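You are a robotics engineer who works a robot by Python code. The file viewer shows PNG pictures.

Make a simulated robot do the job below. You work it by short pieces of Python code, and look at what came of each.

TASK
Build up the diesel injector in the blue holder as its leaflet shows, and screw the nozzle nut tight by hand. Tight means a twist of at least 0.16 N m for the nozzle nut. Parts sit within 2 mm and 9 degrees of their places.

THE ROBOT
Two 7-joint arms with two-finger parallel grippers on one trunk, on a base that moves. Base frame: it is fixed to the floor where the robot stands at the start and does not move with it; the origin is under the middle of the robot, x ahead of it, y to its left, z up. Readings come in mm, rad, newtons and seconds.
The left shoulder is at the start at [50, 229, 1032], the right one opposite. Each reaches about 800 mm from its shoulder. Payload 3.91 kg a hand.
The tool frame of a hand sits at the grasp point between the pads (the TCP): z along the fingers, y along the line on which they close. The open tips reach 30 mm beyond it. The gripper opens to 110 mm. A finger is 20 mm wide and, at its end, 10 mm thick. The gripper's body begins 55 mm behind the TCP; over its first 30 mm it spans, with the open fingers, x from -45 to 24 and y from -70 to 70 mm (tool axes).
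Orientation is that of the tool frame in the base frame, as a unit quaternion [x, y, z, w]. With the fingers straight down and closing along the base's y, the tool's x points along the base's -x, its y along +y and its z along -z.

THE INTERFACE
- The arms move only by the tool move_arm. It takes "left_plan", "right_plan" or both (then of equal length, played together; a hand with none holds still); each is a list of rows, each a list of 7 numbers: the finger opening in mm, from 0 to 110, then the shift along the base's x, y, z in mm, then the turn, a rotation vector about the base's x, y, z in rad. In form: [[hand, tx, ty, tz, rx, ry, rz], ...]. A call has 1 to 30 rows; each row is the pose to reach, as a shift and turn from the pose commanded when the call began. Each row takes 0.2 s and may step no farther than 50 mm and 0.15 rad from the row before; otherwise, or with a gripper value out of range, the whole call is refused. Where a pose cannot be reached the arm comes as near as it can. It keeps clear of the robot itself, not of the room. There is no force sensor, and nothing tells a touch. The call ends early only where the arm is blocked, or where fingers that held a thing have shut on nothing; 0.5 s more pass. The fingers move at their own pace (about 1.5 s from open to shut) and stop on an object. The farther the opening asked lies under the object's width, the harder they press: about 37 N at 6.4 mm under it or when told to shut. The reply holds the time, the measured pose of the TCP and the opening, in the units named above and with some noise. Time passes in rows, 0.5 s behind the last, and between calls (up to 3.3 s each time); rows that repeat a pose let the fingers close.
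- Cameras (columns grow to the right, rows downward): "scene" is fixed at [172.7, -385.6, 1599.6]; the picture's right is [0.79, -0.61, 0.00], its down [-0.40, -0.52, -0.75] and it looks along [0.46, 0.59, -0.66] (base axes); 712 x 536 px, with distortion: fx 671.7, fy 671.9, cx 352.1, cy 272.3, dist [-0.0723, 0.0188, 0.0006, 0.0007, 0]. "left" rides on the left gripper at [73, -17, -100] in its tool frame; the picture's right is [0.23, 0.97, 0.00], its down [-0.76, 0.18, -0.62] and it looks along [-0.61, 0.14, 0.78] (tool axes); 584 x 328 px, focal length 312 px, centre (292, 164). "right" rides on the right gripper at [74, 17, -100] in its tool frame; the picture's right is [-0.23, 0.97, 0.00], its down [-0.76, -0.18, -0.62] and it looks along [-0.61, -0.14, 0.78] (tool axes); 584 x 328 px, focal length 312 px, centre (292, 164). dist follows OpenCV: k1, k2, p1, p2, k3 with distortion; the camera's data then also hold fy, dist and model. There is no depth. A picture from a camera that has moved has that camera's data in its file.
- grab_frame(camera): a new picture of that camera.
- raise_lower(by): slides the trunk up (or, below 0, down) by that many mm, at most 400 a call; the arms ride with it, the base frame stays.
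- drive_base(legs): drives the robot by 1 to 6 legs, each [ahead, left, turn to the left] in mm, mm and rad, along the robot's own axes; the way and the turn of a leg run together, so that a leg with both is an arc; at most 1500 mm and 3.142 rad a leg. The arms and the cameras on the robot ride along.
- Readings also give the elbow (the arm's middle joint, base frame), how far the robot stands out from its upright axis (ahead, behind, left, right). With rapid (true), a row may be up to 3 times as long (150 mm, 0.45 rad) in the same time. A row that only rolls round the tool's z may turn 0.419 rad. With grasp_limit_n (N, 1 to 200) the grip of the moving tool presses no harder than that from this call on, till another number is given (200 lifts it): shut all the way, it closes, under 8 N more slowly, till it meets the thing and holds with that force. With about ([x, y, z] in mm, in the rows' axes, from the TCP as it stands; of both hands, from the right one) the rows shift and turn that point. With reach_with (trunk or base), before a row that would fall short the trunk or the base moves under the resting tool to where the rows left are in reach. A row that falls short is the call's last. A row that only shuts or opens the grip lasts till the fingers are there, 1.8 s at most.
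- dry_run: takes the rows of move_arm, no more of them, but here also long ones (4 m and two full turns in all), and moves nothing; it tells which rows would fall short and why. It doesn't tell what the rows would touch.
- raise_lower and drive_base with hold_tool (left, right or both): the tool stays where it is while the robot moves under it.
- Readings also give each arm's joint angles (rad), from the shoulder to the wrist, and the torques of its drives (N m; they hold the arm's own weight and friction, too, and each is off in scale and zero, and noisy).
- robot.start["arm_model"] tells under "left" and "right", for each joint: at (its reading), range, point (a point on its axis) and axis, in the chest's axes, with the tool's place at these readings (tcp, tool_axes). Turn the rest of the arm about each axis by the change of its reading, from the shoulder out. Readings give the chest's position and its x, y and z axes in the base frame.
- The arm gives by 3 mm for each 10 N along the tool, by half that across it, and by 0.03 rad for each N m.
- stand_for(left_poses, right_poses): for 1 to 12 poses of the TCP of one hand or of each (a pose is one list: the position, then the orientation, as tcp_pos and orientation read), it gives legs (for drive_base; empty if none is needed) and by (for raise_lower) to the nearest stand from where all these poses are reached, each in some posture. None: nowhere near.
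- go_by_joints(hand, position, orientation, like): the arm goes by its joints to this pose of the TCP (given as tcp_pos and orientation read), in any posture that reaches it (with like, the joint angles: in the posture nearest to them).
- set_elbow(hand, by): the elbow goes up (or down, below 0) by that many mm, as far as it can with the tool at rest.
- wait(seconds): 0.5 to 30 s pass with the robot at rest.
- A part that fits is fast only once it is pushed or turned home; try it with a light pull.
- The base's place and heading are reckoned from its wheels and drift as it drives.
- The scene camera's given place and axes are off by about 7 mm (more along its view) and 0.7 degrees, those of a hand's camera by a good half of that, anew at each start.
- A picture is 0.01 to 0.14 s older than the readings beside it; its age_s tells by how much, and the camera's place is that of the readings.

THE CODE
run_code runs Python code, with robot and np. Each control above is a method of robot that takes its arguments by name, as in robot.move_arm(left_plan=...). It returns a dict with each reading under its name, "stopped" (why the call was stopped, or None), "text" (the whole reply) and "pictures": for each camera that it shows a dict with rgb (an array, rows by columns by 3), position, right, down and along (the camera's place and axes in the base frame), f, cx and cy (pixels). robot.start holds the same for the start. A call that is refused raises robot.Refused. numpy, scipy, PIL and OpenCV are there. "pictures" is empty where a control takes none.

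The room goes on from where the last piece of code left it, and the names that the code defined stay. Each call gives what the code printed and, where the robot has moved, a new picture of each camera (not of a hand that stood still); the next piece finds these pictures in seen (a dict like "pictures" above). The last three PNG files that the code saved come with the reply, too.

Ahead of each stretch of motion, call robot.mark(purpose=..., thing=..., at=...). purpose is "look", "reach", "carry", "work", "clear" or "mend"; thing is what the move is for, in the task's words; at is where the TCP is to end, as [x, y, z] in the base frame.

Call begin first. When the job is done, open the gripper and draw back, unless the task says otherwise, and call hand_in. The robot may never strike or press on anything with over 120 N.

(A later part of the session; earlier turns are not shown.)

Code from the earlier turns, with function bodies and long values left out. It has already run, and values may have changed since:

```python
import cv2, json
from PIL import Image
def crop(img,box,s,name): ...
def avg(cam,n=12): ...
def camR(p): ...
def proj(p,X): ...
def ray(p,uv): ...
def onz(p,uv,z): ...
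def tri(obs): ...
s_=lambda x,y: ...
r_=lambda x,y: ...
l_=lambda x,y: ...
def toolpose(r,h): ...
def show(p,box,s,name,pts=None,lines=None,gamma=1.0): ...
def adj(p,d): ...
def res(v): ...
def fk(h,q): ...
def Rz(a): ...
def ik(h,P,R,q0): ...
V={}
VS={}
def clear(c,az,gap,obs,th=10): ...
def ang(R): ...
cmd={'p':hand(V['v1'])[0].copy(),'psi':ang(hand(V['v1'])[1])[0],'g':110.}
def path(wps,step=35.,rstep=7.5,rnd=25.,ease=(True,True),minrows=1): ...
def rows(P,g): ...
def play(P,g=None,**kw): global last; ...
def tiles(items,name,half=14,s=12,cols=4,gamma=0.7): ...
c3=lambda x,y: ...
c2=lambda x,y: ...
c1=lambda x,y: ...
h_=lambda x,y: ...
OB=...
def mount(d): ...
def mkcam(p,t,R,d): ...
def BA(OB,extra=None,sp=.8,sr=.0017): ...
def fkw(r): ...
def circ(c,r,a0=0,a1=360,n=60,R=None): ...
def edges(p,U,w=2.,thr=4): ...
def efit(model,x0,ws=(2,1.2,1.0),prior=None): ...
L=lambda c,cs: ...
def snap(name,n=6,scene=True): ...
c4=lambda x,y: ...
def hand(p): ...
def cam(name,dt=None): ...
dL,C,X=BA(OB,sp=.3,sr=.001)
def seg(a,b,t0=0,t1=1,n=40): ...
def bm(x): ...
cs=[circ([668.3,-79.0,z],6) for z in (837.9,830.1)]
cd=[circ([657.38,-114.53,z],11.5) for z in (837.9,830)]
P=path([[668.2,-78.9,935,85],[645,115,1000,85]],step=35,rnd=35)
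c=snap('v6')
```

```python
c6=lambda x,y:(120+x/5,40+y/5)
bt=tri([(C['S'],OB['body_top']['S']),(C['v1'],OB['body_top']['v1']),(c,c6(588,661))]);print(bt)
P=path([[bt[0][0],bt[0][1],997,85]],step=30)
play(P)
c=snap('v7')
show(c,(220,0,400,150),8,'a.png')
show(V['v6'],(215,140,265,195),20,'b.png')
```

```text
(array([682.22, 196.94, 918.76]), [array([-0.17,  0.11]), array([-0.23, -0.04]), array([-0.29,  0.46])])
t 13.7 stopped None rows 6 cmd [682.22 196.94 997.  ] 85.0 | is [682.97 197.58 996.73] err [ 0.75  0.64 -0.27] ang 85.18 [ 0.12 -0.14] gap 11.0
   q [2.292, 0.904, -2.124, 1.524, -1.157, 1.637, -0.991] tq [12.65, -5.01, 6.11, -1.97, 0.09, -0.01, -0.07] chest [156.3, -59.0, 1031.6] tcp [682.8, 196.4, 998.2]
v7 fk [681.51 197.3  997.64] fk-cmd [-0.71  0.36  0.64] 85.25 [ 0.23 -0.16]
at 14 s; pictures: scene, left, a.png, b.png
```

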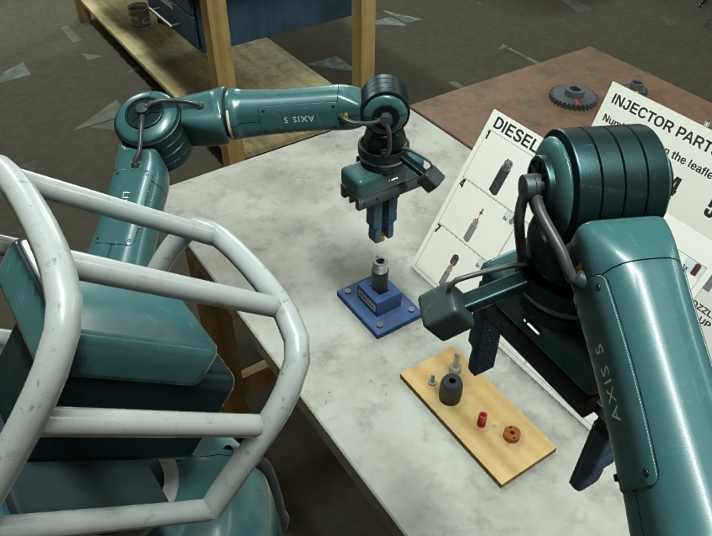

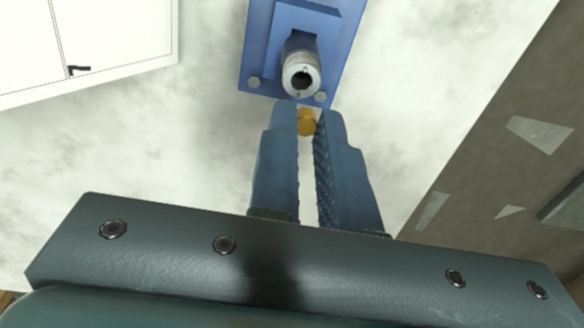

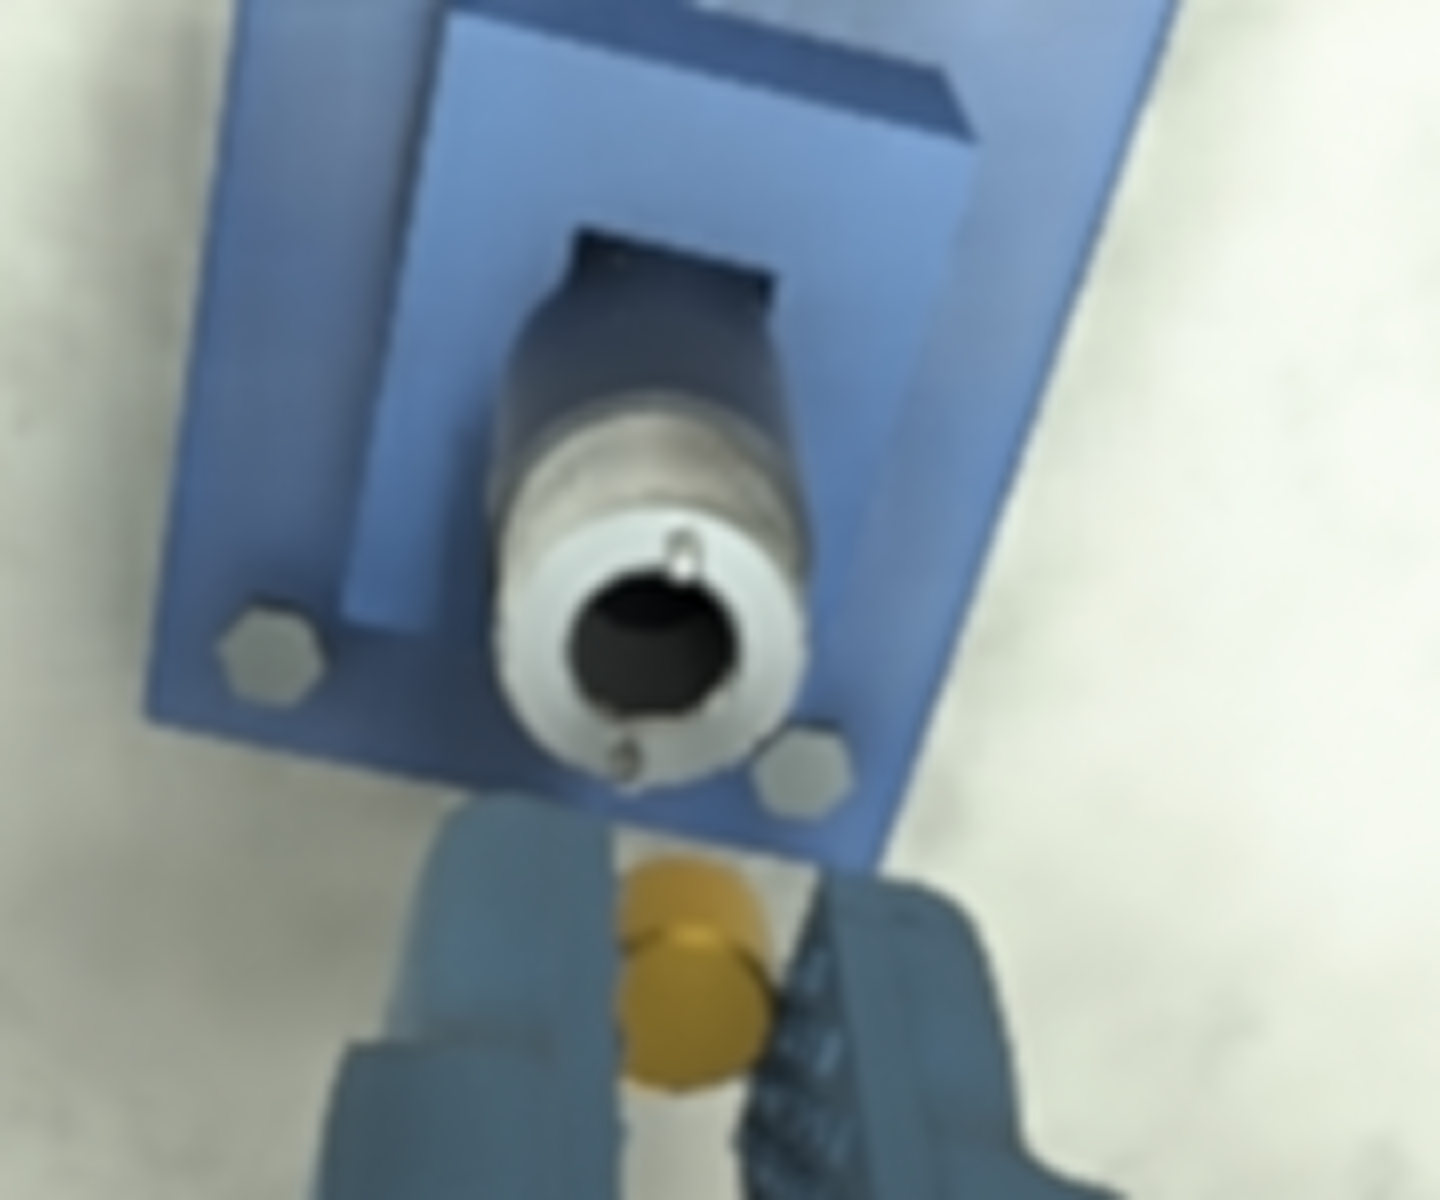

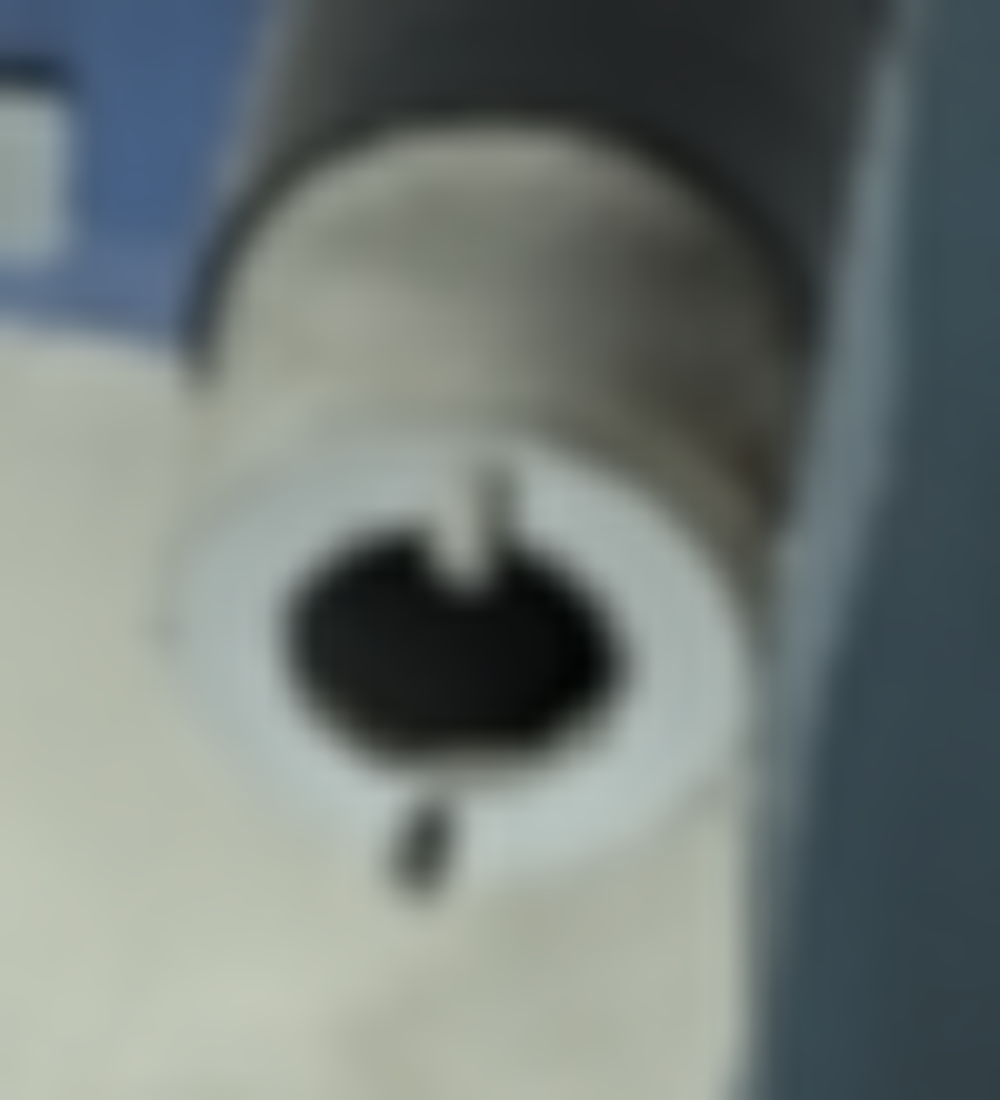

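```python
c7=lambda x,y:(220+x/8,y/8); d6=lambda x,y:(215+x/20,140+y/20)
OB['bolt_nr']['v6']=c6(856,204);OB['bolt_fr']['v6']=c6(514,127)
OB['blk_fr']['v6']=c6(521,296);OB['blk_fr']['v7']=c7(448,10);OB['blk_nr']['v7']=c7(979,146)
OB['body_top']['v6']=d6(455,653);OB['body_top']['v7']=c7(653,648)
OB['pk_f']={'v6':c6(592,387),'v7':c7(577,224),'S':h_(490,498)}
OB['pk_n']={'v6':c6(697,409),'v7':c7(780,274),'S':h_(380,551)}
OB['bolt_fl']={'v6':c6(475,543),'v7':c7(272,657)}
OB['plate_fl']={'v6':c6(411,567),'v7':c7(143,720)}
dL,C,X=BA(OB,sp=.3,sr=.001)
def bmod(x):
    c=x[:3]
    return [(C['v7'],circ(c,x[3],-70,40,30)),(C['v7'],circ(c,x[3],150,245,30)),(C['v6'],circ(c,x[3],-70,20,20)),(C['v6'],circ(c,x[3],130,240,20)),
            (C['v7'],circ(c,x[4],190,350)),(C['v7'],circ(c,x[4],0,70,30)),(C['v7'],circ(c,x[4],95,125,12)),(C['v7'],circ(c,x[4],150,180,12)),(C['v6'],circ(c,x[4],170,280,40))]
bd=efit(bmod,[*X['body_top'],6.4,11.5])
T=mkcam(V['v7'],np.zeros(3),np.eye(3),dL)
sm=efit(lambda x:[(T,circ([x[0],x[1],34.4-x[3]],x[2],-45,60)),(T,circ([x[0],x[1],26.4+x[3]],x[2],100,200))],[0,0,6,.3],prior=lambda x:[(x[2]-6)*20])
for nm,uv in [('near base',c7(684,545)),('far base',c7(627,752))]: 
    p_=onz(C['v7'],uv,bd[2])-bd[:3];print(nm,p_,np.hypot(*p_[:2]),np.degrees(np.arctan2(p_[1],p_[0])))
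print('near tip',tri([(C['v7'],c7(683,570)),(C['v6'],d6(463,570))]),'far tip',tri([(C['v7'],c7(625,779)),(C['v6'],d6(410,890))]))
```

```text
cost 41.79563110495412 n 148
d [-6.   -1.33 -3.93] [ 0.15 -0.09 -0.11] sd [0.25 0.23 0.5 ] [0.08 0.08 0.08] fing [-0.55  0.98] cam [  75.44  -23.63 -102.04]
v0 [ 0.93 -0.69 -0.01] [-0.   0.   0.1] [ 269.2   109.43 1187.22]
v1 [ 0.06  0.02 -0.08] [ 0.01  0.02 -0.02] [ 436.72    9.68 1187.23]
v2 [-0.37  0.07  0.01] [0.02 0.01 0.02] [ 611.46  -60.   1000.32]
v3 [0.16 0.03 0.21] [-0.   -0.01  0.01] [666.88 -79.93 908.35]
v4 [-0.06 -0.17 -0.14] [-0.  0. -0.] [668.07 -78.7  862.17]
v6 [ 0.39 -0.01  0.04] [ 0.   -0.02 -0.01] [ 645.4   115.41 1000.13]
v7 [-0.19  0.06 -0.02] [ 0.    0.01 -0.  ] [681.68 197.18 997.3 ]
nut_top [657.16 -39.28 867.08] {'S': [0.1, -0.1], 'v0': [0.0, -0.2], 'v1': [0.1, 0.3], 'v2': [0.1, -0.1]}
disc_top [ 657.36 -114.61  838.09] {'S': [0.1, -0.1], 'v1': [0.0, 0.1], 'v3': [0.0, -0.0], 'v4': [0.0, 0.0]}
disc_h1 [ 662.2  -107.37  838.1 ] {'S': [-0.1, -0.0], 'v1': [0.3, 0.2], 'v2': [0.1, 0.0], 'v3': [-0.0, -0.1], 'v4': [0.0, 0.0]}
disc_h2 [ 652.54 -121.79  838.1 ] {'S': [-0.2, 0.1], 'v1': [-0.3, -0.1], 'v3': [-0.0, -0.0], 'v4': [-0.0, 0.0]}
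shim_top [668.16 -78.98 838.21] {'S': [0.1, -0.1], 'v1': [-0.0, 0.3], 'v2': [0.2, 0.2], 'v3': [0.1, 0.0], 'v4': [-0.0, -0.2]}
spring_top [639.08 -75.46 851.67] {'S': [-0.1, 0.5], 'v0': [0.3, -0.0], 'v1': [0.0, 0.2], 'v2': [-0.3, -0.2], 'v3': [0.1, 0.2]}
pin_top [635.56  20.11 846.84] {'S': [0.0, 0.1], 'v0': [-0.1, 0.1], 'v1': [0.2, 0.3], 'v2': [-0.1, -0.2]}
pin_fl [635.61  20.07 832.83] {'S': [-0.0, -0.4], 'v0': [-0.0, 0.1], 'v1': [0.2, -0.1], 'v2': [0.0, -0.4]}
noz_top [677.48  15.76 866.79] {'S': [0.1, 0.2], 'v1': [-0.0, -0.3], 'v2': [-0.3, 0.2]}
noz_sh [677.54  15.72 839.07] {'S': [-0.1, 0.1], 'v0': [-0.1, 0.1], 'v1': [0.1, 0.1], 'v2': [0.0, -0.1]}
board_nl [610.93  62.5  828.18] {'S': [-0.1, -0.2], 'v0': [-0.0, 0.2], 'v1': [0.1, 0.6], 'v2': [0.2, -0.5]}
board_fl [710.59  54.49 828.19] {'S': [-0.1, -0.0], 'v1': [-0.1, -0.1], 'v2': [-0.1, -0.0]}
board_fr [ 692.01 -165.55  828.19] {'S': [0.3, -0.0], 'v1': [0.3, -0.8]}
knot [652.26 -87.95 828.18] {'S': [-0.1, 0.2], 'v2': [-0.2, -0.6], 'v3': [-0.1, 0.5]}
leaf_c [ 779.75 -108.79  864.53] {'S': [0.2, 0.0], 'v1': [-0.4, -0.1], 'v2': [0.3, -0.0], 'v3': [-0.1, 0.1]}
leaf_x1 [767.7  -40.02 830.97] {'S': [-0.5, -0.0], 'v1': [-0.1, -0.4], 'v2': [-0.3, 0.1]}
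leaf_x2 [804.24 -46.65 912.14] {'S': [0.1, 0.8], 'v2': [0.0, 0.2]}
bolt_nr [647.86 153.49 834.91] {'S': [0.4, 0.2], 'v0': [0.1, -0.2], 'v1': [-0.1, -0.2], 'v2': [0.1, 0.3], 'v6': [-0.1, 0.0]}
bolt_fr [709.04 148.22 834.91] {'S': [0.2, -0.3], 'v1': [-0.1, -0.3], 'v6': [0.1, 0.0]}
plate_nr [633.63 141.85 828.25] {'S': [-0.1, 0.0], 'v0': [-0.1, -0.1], 'v1': [-0.1, -0.3], 'v2': [-0.2, 0.4]}
blk_nr [655.89 171.42 859.16] {'S': [-0.1, 0.1], 'v1': [0.9, 0.6], 'v7': [0.0, -0.1]}
blk_fr [703.98 167.71 859.17] {'S': [-0.0, 0.1], 'v1': [-0.5, -0.0], 'v6': [-0.7, -0.2], 'v7': [0.3, 0.3]}
body_top [682.35 197.13 918.57] {'S': [-0.1, 0.1], 'v1': [-0.1, 0.0], 'v6': [0.0, 0.0], 'v7': [-0.0, 0.0]}
pk_f [690.57 182.79 861.09] {'v6': [-0.1, 0.1], 'v7': [0.0, -0.1], 'S': [-0.2, 0.0]}
pk_n [671.61 184.49 860.88] {'v6': [0.2, -0.1], 'v7': [-0.1, 0.0], 'S': [0.0, -0.1]}
bolt_fl [716.91 241.13 833.23] {'v6': [-0.0, -0.0], 'v7': [0.0, 0.0]}
plate_fl [731.61 253.1  828.84] {'v6': [0.1, 0.0], 'v7': [-0.1, -0.0]}
[[-0.0, 0.0], [0.0, -0.3], [-0.1, 0.1], [0.2, -0.3], [0.1, -0.1], [0.1, 0.1], [-0.1, -0.6], [-0.2, 0.1], [-0.1, 0.3], [-0.1, -0.0], [0.2, 0.8]]
  efit [682.26 197.42 918.77   6.54  11.29] mad 0.11 234
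  efit [ 0.37  0.13  5.49 -0.75] mad 0.11 121
near base [-0.86 -8.68  0.  ] 8.72439623101945 -95.62428641693235
far base [0.7 8.4 0. ] 8.429378581412422 85.25749324598426
near tip (array([681.65, 188.77, 923.47]), [array([-0.06, -0.04]), array([0.05, 0.03])]) far tip (array([683.16, 206.39, 922.2 ]), [array([-0.15, -0.11]), array([0.12, 0.09])])
at 14 s; pictures: none, as the robot has not moved
```

```python
sm=efit(lambda x:[(T,circ([x[0],x[1],34.4-x[2]],6,-45,60)),(T,circ([x[0],x[1],26.4+x[2]],6,100,200))],[0,0,.3])
B=np.array([682.3,197.3,918.7])
def dowels(B,az=85,z=0): return [circ(B+[8.7*s*np.cos(np.radians(az)),8.7*s*np.sin(np.radians(az)),z],1.,n=16) for s in(1,-1)]
show(V['v7'],(270,45,340,145),12,'a.png',lines=L(T,[circ([sm[0],sm[1],z],6) for z in(34.4-sm[2],26.4+sm[2])])+L(C['v7'],[circ(B,6.5),circ(B,11.4),circ(B-[0,0,18],12)]+dowels(B)))
s7=VS['v7'];s7.update({k:C['S'][k] for k in('position','right','down','along')})
show(s7,(355,215,410,285),14,'b.png',lines=L(s7,[circ(B,11.4),circ(C['v7']['t']-[0,0,34.4],6)]))
```

```text
efit [ 0.23 -0.08  0.16] mad 0.18 120
at 14 s; pictures: a.png, b.png
```

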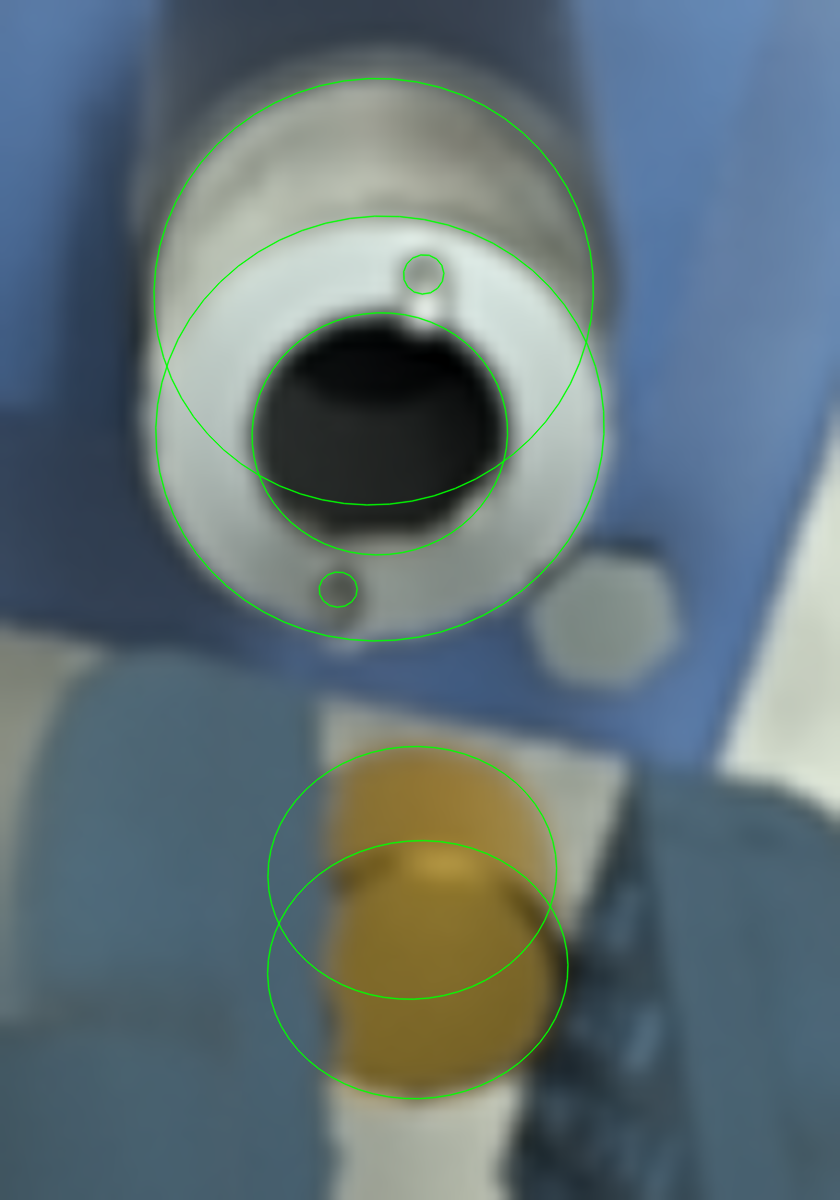

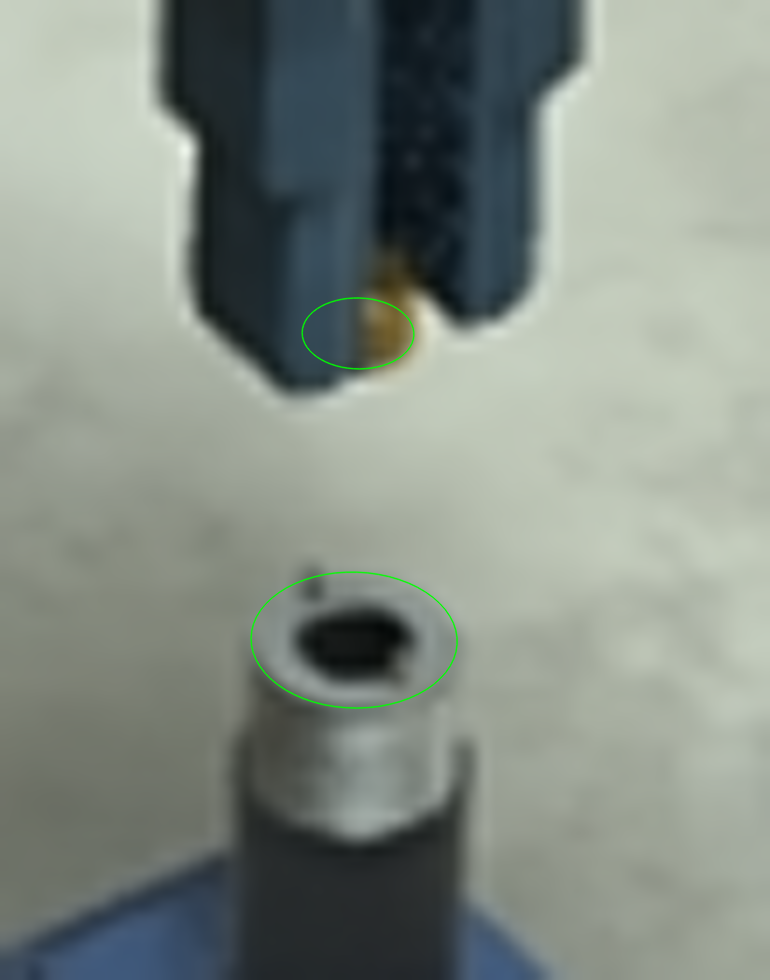

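```python
robot.mark(purpose="carry",thing="shim (part 2)",at=[682.3,197.3,949.8])
P=path([[682.4,197.3,955.3,85]],step=14)
play(P)
c=snap('v8')
show(c,(240,20,390,170),8,'a.png',lines=L(c,[circ(B,6.5),circ(B,11.4),circ(B-[0,0,18],12)]+dowels(B)),pts=proj(c,[X[k] for k in('pk_f','pk_n','blk_nr','blk_fr','bolt_fl')]))
```

```text
t 15.2 stopped None rows 6 cmd [682.4 197.3 955.3] 85.0 | is [682.91 197.76 955.98] err [0.51 0.46 0.68] ang 85.14 [ 0.16 -0.19] gap 11.0
   q [2.244, 0.929, -2.168, 1.583, -1.192, 1.539, -0.976] tq [11.64, -3.77, 6.16, -1.5, -0.01, -0.04, -0.06] chest [155.0, -59.7, 1032.7] tcp [683.4, 196.4, 956.6]
v8 fk [681.94 197.2  955.47] fk-cmd [-0.46 -0.1   0.17] 85.09 [ 0.13 -0.15]
at 15 s; pictures: scene, left, a.png
```

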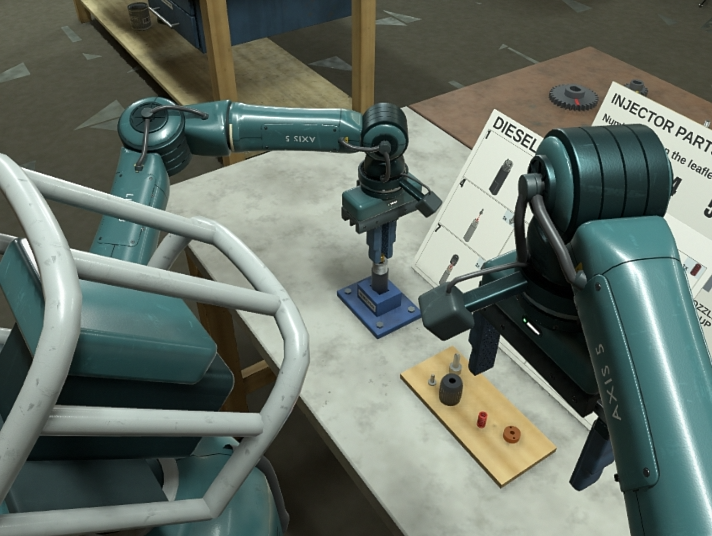

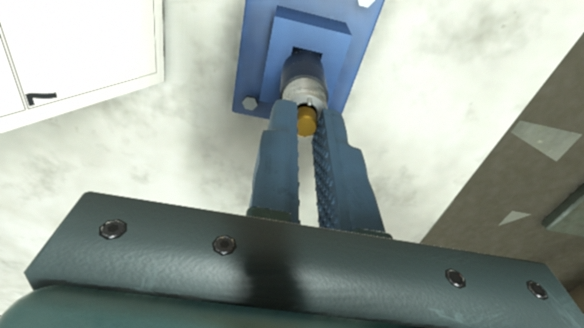

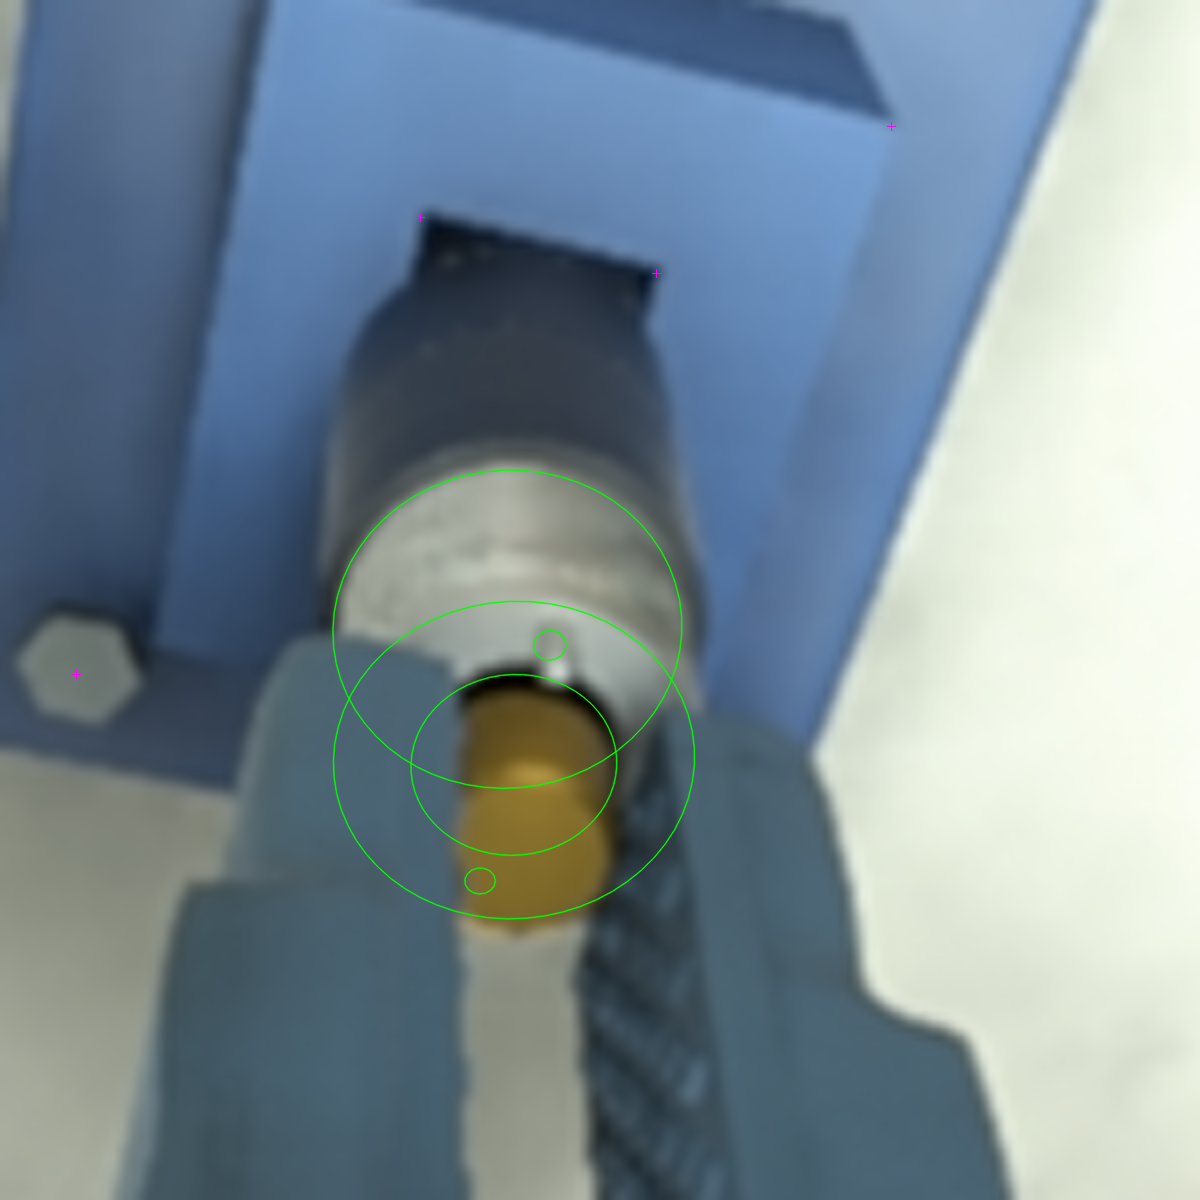

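```python
def HW(a,b,z,yaw): return np.r_[B0[:2],0]+Rz(np.radians(yaw))@np.array([a,b,0.])+[0,0,z]
B0=B.copy()
def hmodel(h,full=True):
    yaw,zb,zp,bn,bx,pn,px1,px0,lx1,lx0,lf=h
    s=lambda a0,b0,a1,b1,z,n:seg(HW(a0,b0,z,yaw),HW(a1,b1,z,yaw),n=n)
    return dict(bn=s(-20,bn,20,bn,zb,30),bx=s(bx,-22,bx,20,zb,25),pn=s(-7,pn,7,pn,zb,20),px1=s(px1,-12,px1,-9,zb,6),px0=s(px0,-12,px0,-10,zb,5),
      lx1=s(lx1,-20,lx1,48,zp,25),lx0=s(lx0,-25,lx0,40,zp,25),lf=s(27,lf,42,lf,zp,12))
h0=np.array([-4.8,860.2,828.5,-28,24.5,-13.7,9.5,-9.5,44,-44,59.5])
def mv(c,dt):
    q=dict(c);q['position']=c['position']+dt;q['t']=c['t']+dt;return q
def hm(x):
    H=hmodel(x[:11]); c8=mv(cam('v8'),x[11:14])
    out=[(C['v7'],P) for P in H.values()]+[(c8,P) for P in H.values()]
    out+=[(C['v6'],H['bn'][10:]),(C['v6'],H['pn']),(C['v6'],H['lx1']),(C['v6'],H['lf'])]
    out+=[(c8,circ(B,6.54,-70,-55,8)),(c8,circ(B,6.54,195,240,20))]
    return out
x=efit(hm,np.r_[h0,.3,.4,0],prior=lambda x:x[11:14]*.5); HM=x[:11]; print(x[11:14])
def loc(name,use=('bn','bx','pn','px1','px0','lx1','lx0','lf'),extra=None):
    c0=cam(name);H=hmodel(HM)
    def m(x):
        c=mv(c0,x); return [(c,H[k]) for k in use]+([(c,P) for P in extra] if extra else [])
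    dt=efit(m,np.zeros(3),prior=lambda x:x*[.2,.2,.5]); c=mv(c0,dt); print(name,'tcp',c['t'],'minus cmd',c['t']-V[name]['cmd']['p']); return c
c8=loc('v8');c7v=loc('v7')
print('shim bottom - bore',c8['t']+c8['R']@[sm[0],sm[1],34.4]-B)
efit(lambda x:[(c8,circ([x[0],x[1],B[2]],6.54,-78,-55,12)),(c8,circ([x[0],x[1],B[2]],6.54,195,240,20))],B[:2])
```

```text
efit [ -4.78 860.63 828.93 -28.26  24.06 -13.54   9.34  -9.68  44.78 -45.04  59.97   0.3    0.15   0.98] mad 0.10 404
[0.3  0.15 0.98]
  efit [0.31 0.14 1.08] mad 0.10 151
v8 tcp [682.49 197.39 956.46] minus cmd [0.09 0.09 1.16]
  efit [-0.23  0.06 -0.06] mad 0.10 151
v7 tcp [681.63 197.18 997.26] minus cmd [-0.59  0.24  0.26]
shim bottom - bore [ 0.35 -0.07  3.36]
  efit [682.29 197.42] mad 0.08 32
at 15 s; pictures: none, as the robot has not moved
```

```python
play([[682.1,197.25,954.0,85],[682.1,197.25,951.5,85],[682.1,197.25,949.3,85]])
c=snap('v9');c=loc('v9')
print('shim bottom - bore',c['t']+c['R']@[sm[0],sm[1],34.4]-B)
sm2=efit(lambda x:[(dict(T,rgb=c['rgb']),circ([x[0],x[1],26.4+sm[2]],6,100,200))],[0,0])
show(c,(270,75,345,150),14,'a.png',lines=L(c,[circ(B,6.5),circ(B,11.4)])+L(T,[circ([sm[0],sm[1],26.4+sm[2]],6)]))
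```

```text
t 16.3 stopped None rows 3 cmd [682.1  197.25 949.3 ] 85.0 | is [683.24 195.32 949.38] err [ 1.14 -1.93  0.08] ang 85.21 [ 0.09 -0.2 ] gap 11.0
   q [2.234, 0.934, -2.171, 1.592, -1.199, 1.525, -0.97] tq [11.98, -3.99, 6.7, -1.73, 0.06, 0.08, -0.13] chest [155.0, -59.8, 1032.7] tcp [682.2, 195.8, 950.0]
v9 fk [681.66 197.1  948.95] fk-cmd [-0.44 -0.15 -0.35] 85.22 [ 0.05 -0.15]
  efit [-0.03 -0.12  0.91] mad 0.10 151
v9 tcp [681.85 197.06 950.03] minus cmd [-0.25 -0.19  0.73]
shim bottom - bore [-0.28 -0.44 -3.07]
  efit [-0.04 -0.28] mad 0.18 60
at 16 s; pictures: scene, left, a.png
```

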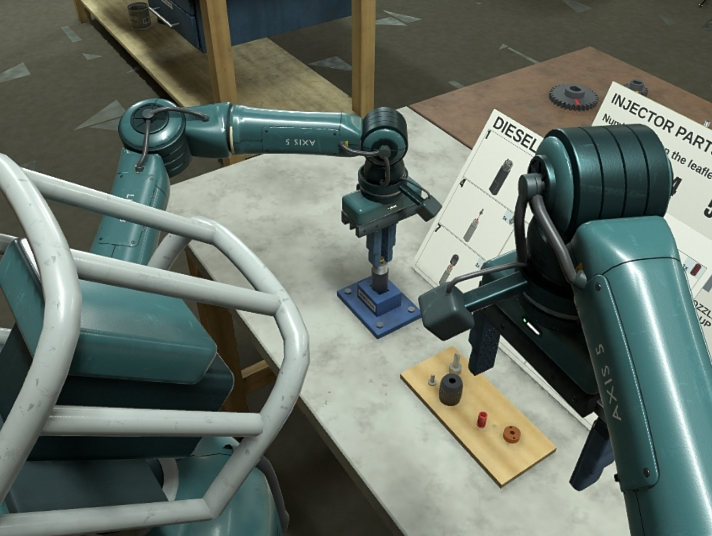

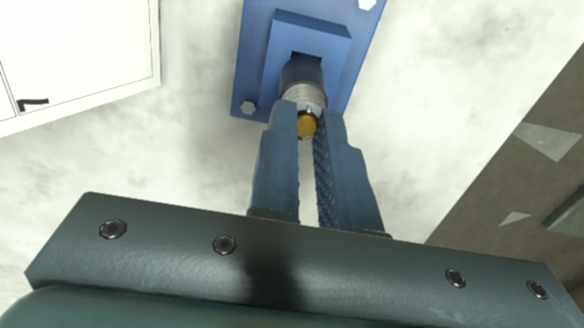

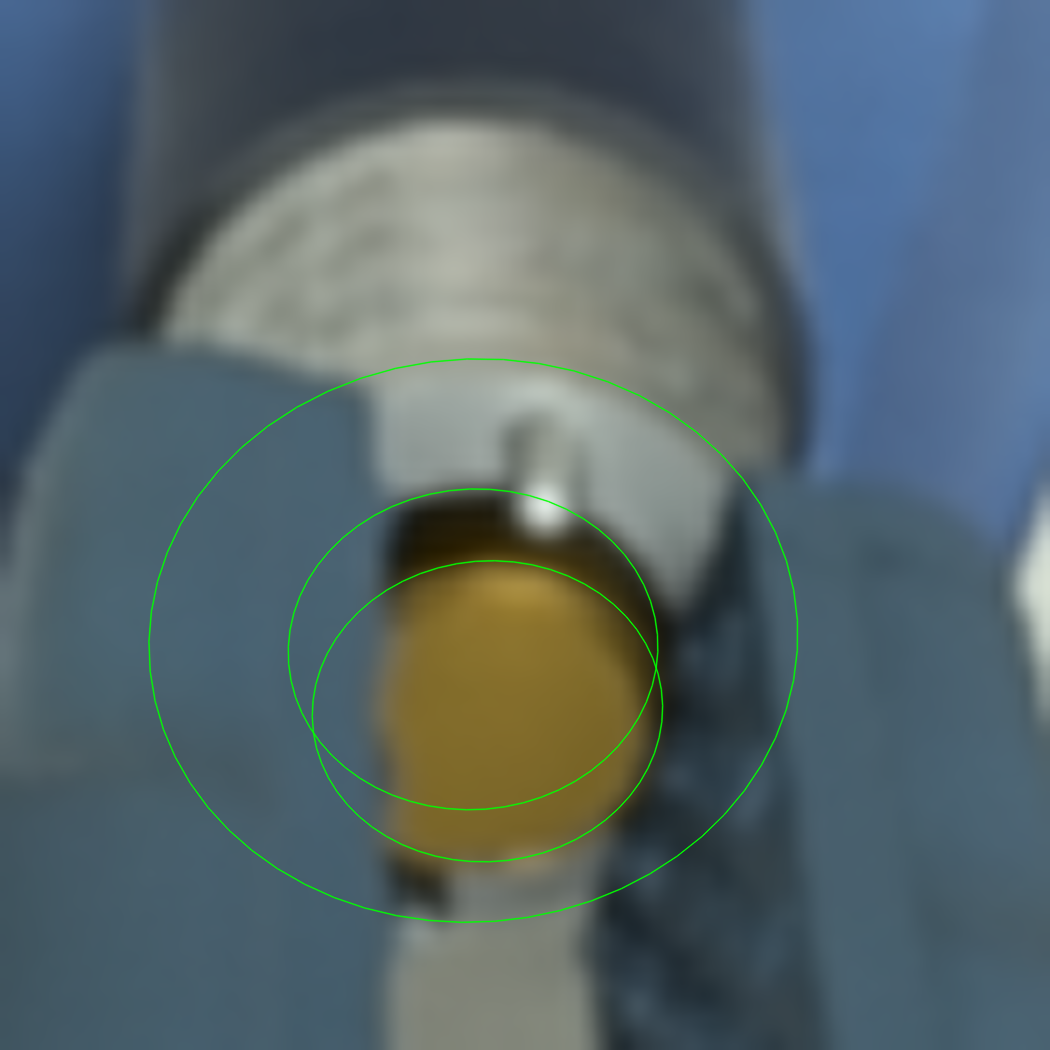

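```python
robot.mark(purpose="clear",thing="shim (part 2)",at=[682.1,197.25,985])
P=np.vstack([[[*cmd['p'],85]],path([[682.1,197.25,985,85]],step=20)])
play(P,18)
c=snap('v10');c=loc('v10')
a=show(c,(270,50,345,125),10,None,lines=L(c,[circ(B,6.5)]),gamma=.6)
b=show(c7v,(270,45,345,120),10,None,lines=L(c7v,[circ(B,6.5)]+[circ(B-[0,0,d],6.2,40,140) for d in (15,20,25,30)]),gamma=.6)
Image.fromarray(np.hstack([a,b])).save('a.png')
```

```text
t 17.9 stopped None rows 5 cmd [682.1  197.25 985.  ] 85.0 | is [683.01 197.09 986.3 ] err [ 0.91 -0.16  1.3 ] ang 85.18 [ 0.18 -0.22] gap 18.1
   q [2.279, 0.915, -2.133, 1.545, -1.168, 1.611, -0.984] tq [12.55, -4.73, 6.38, -2.19, 0.14, 0.12, -0.14] chest [155.0, -59.8, 1032.7] tcp [681.0, 196.6, 986.1]
v10 fk [681.16 197.4  986.18] fk-cmd [-0.94  0.15  1.18] 85.26 [ 0.14 -0.21]
  efit [-0.32 -0.06  0.54] mad 0.10 151
v10 tcp [680.84 197.34 986.72] minus cmd [-1.26  0.09  1.72]
at 18 s; pictures: scene, left, a.png
```

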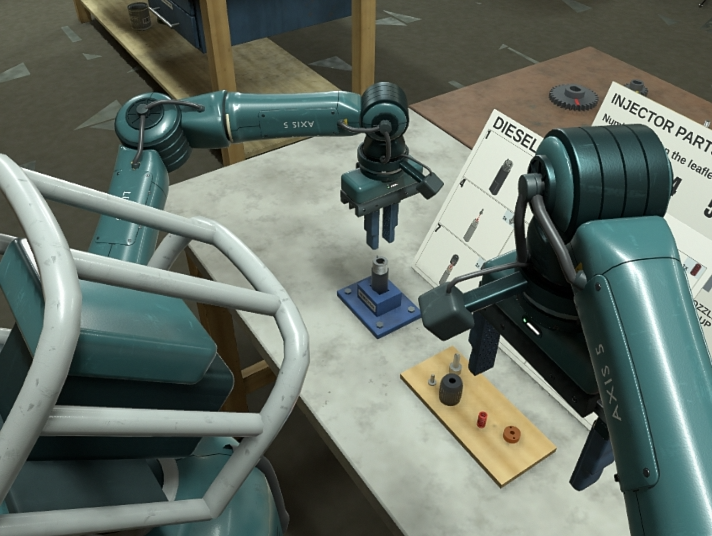

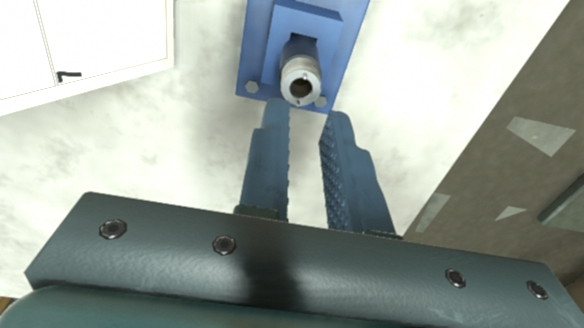

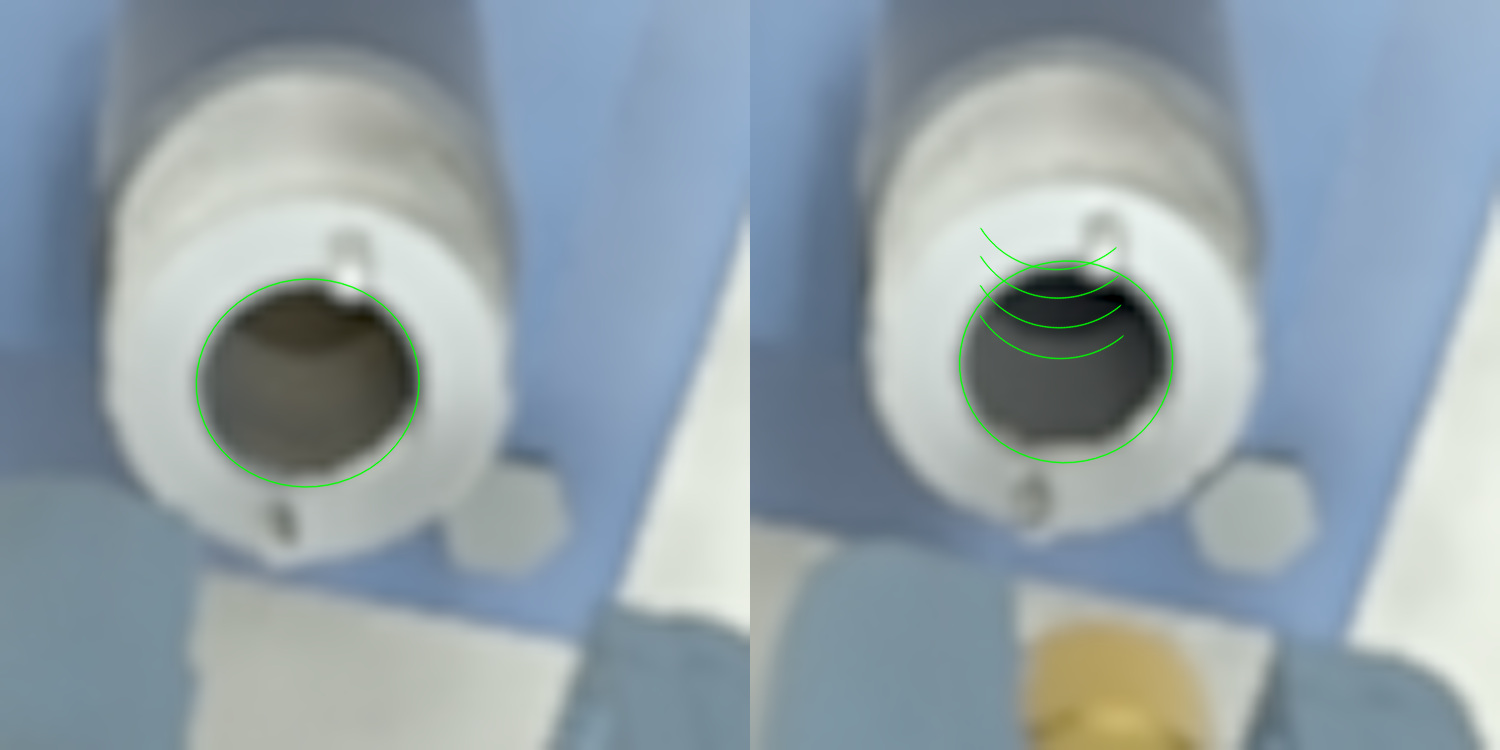

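```python
def scheck(name,ref='v6'):
    a=VS[name]['rgb'];b=VS[ref]['rgb'];out={}
    for k,(u,v) in dict(pin=(432,379),noz=(456,364),nut=(451,389),spring=(482,420),disc=(512,434),body=(380,268)).items():
        t=b[v-9:v+9,u-9:u+9].astype(np.float32);m=cv2.matchTemplate(a[v-39:v+39,u-39:u+39].astype(np.float32),t,cv2.TM_CCOEFF_NORMED)
        _,mx,_,l=cv2.minMaxLoc(m);out[k]=(l[0]-30,l[1]-30,round(mx,2))
    print(out)
scheck('v10')
robot.mark(purpose="reach",thing="spring (part 3)",at=[639.1,-75.4,874])
P=path([[639.1,-75.4,965,85],[639.1,-75.4,900,85]],step=38,rnd=40)
play(P,20)
c=snap('v11');scheck('v11')
cp=[circ([639.1,-75.4,z],5.75) for z in (851.2,830.8)]
show(c,(200,10,380,160),8,'a.png',lines=L(c,cp+cd))
```

```text
{'pin': (0, 0, 1.0), 'noz': (0, 0, 0.98), 'nut': (0, 0, 1.0), 'spring': (0, 0, 1.0), 'disc': (0, 0, 1.0), 'body': (25, -30, 0.53)}
t 20.6 stopped None rows 11 cmd [639.1 -75.4 900. ] 85.0 | is [641.4  -75.44 899.88] err [ 2.3  -0.04 -0.12] ang 85.1 [ 0.16 -0.1 ] gap 21.1
   q [2.058, 0.288, -2.058, 1.531, -1.075, 1.292, -0.449] tq [14.98, 1.25, 5.89, -2.09, 0.07, 0.02, -0.1] chest [156.2, -59.0, 1031.6] tcp [641.3, -76.5, 901.7]
v11 fk [639.91 -75.27 901.2 ] fk-cmd [0.81 0.13 1.2 ] 85.15 [ 0.24 -0.13]
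{'pin': (0, 0, 0.86), 'noz': (1, 30, 0.56), 'nut': (0, 0, 0.78), 'spring': (12, -28, 0.57), 'disc': (0, 0, 0.92), 'body': (-1, 0, 0.67)}
at 21 s; pictures: scene, left, a.png
```

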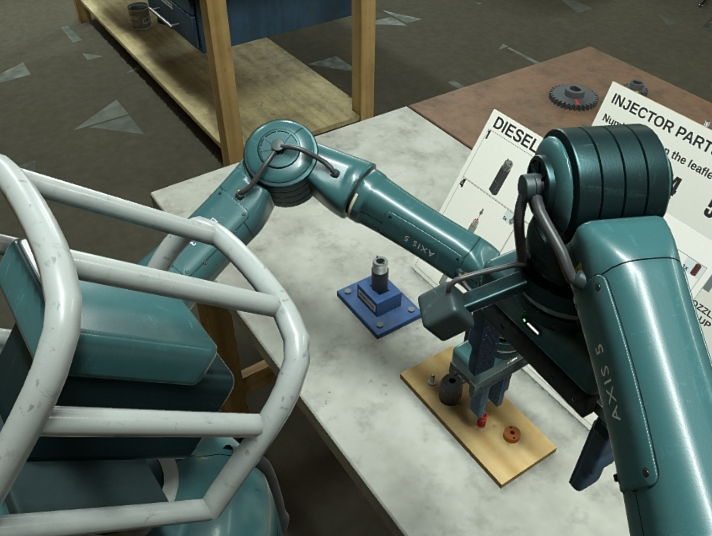

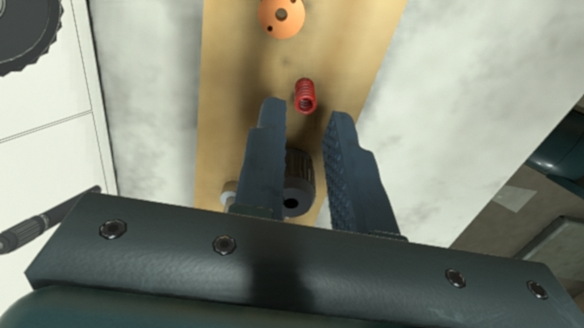

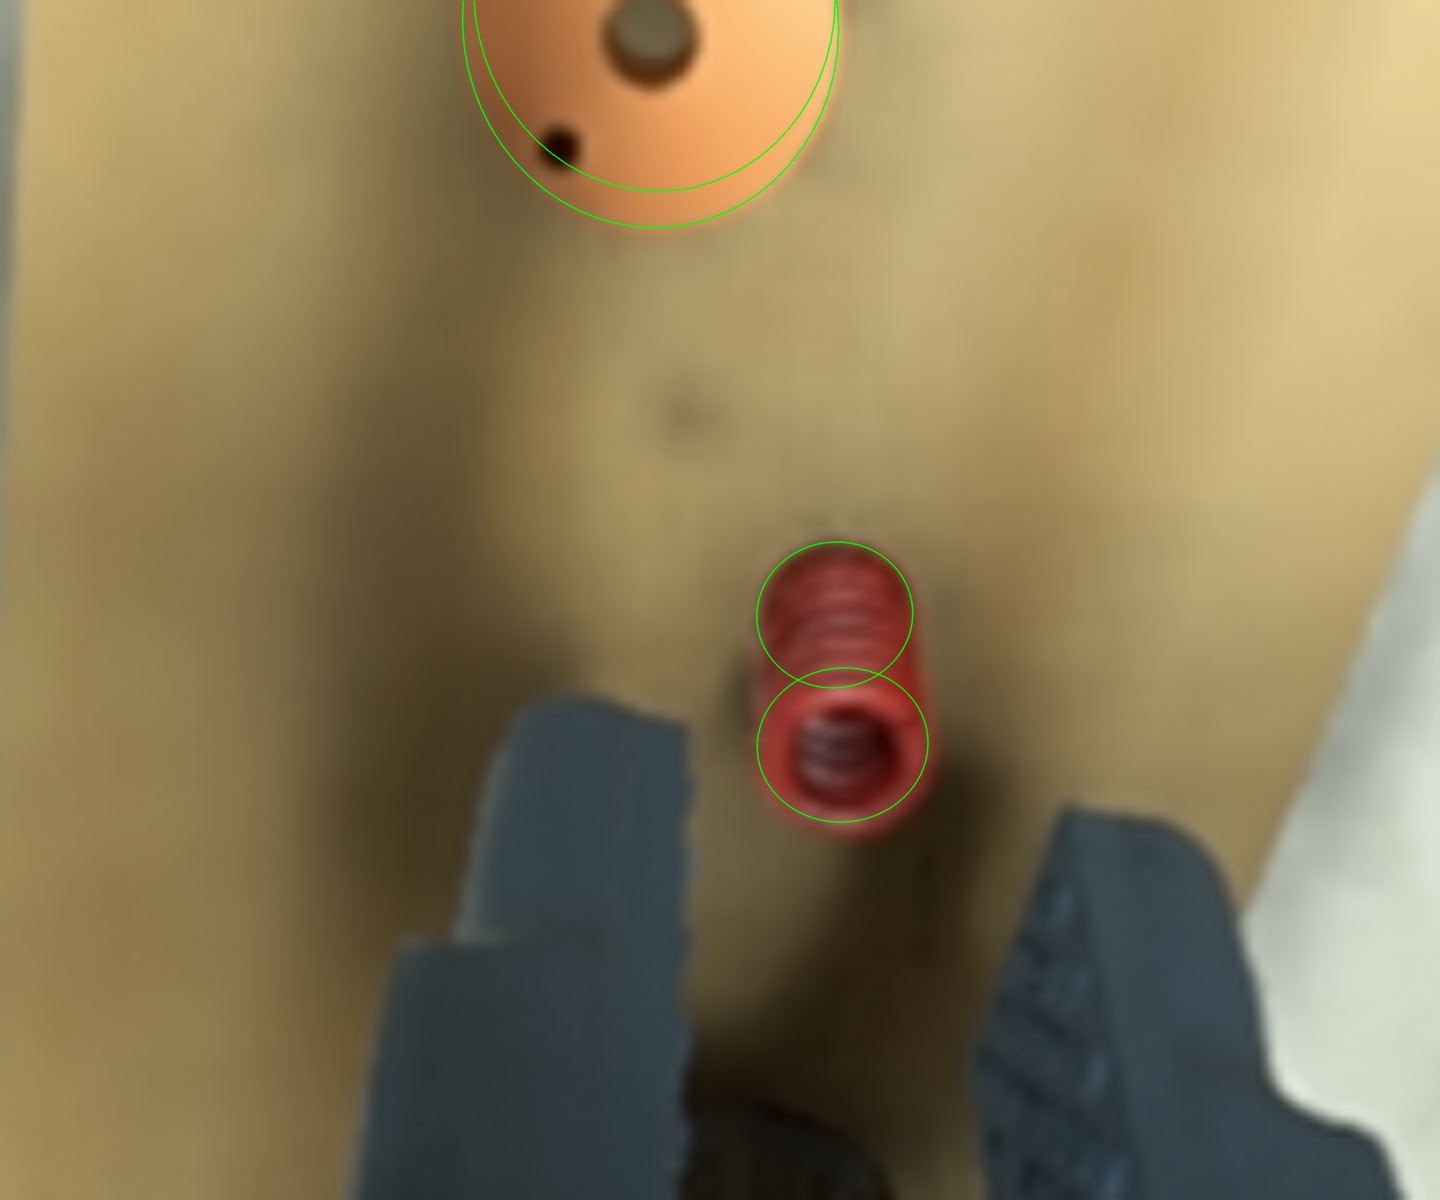

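```python
c11=c
sp=efit(lambda x:[(c11,circ([x[0],x[1],x[2]],x[3],20,190)),(c11,circ([x[0],x[1],831],x[3],200,370)),(C['v2'],circ([x[0],x[1],x[2]],x[3],-40,110)),(C['v2'],circ([x[0],x[1],831],x[3],140,290)),(C['v3'],circ([x[0],x[1],831],x[3],215,380))],[639,-75.4,853,5.8])
robot.mark(purpose="reach",thing="spring (part 3)",at=[639,-75.6,875.5])
P=path([[sp[0],sp[1],875.5,85]],step=10)
play(np.vstack([P,P[-1:]]),[20]*len(P)+[0],grasp_limit_n=15)
c=snap('v12')
cp=[circ([sp[0],sp[1],z],sp[3]) for z in (sp[2],831)]
show(c,(230,10,380,160),8,'a.png',lines=L(c,cp+cd))
```

```text
efit [638.92 -75.46 852.75   5.78] mad 0.20 300
t 23.1 stopped None rows 6 cmd [638.92 -75.46 875.5 ] 85.0 | is [639.53 -76.2  875.33] err [ 0.61 -0.74 -0.17] ang 85.18 [ 0.19 -0.12] gap 11.1
   q [2.018, 0.284, -2.077, 1.548, -1.112, 1.244, -0.428] tq [14.79, 0.98, 5.43, -2.33, 0.08, 0.03, -0.13] chest [156.3, -59.1, 1031.6] tcp [639.2, -78.2, 877.2]
v12 fk [638.72 -76.21 876.21] fk-cmd [-0.2  -0.75  0.71] 85.15 [ 0.1  -0.17]
at 23 s; pictures: scene, left, a.png
```

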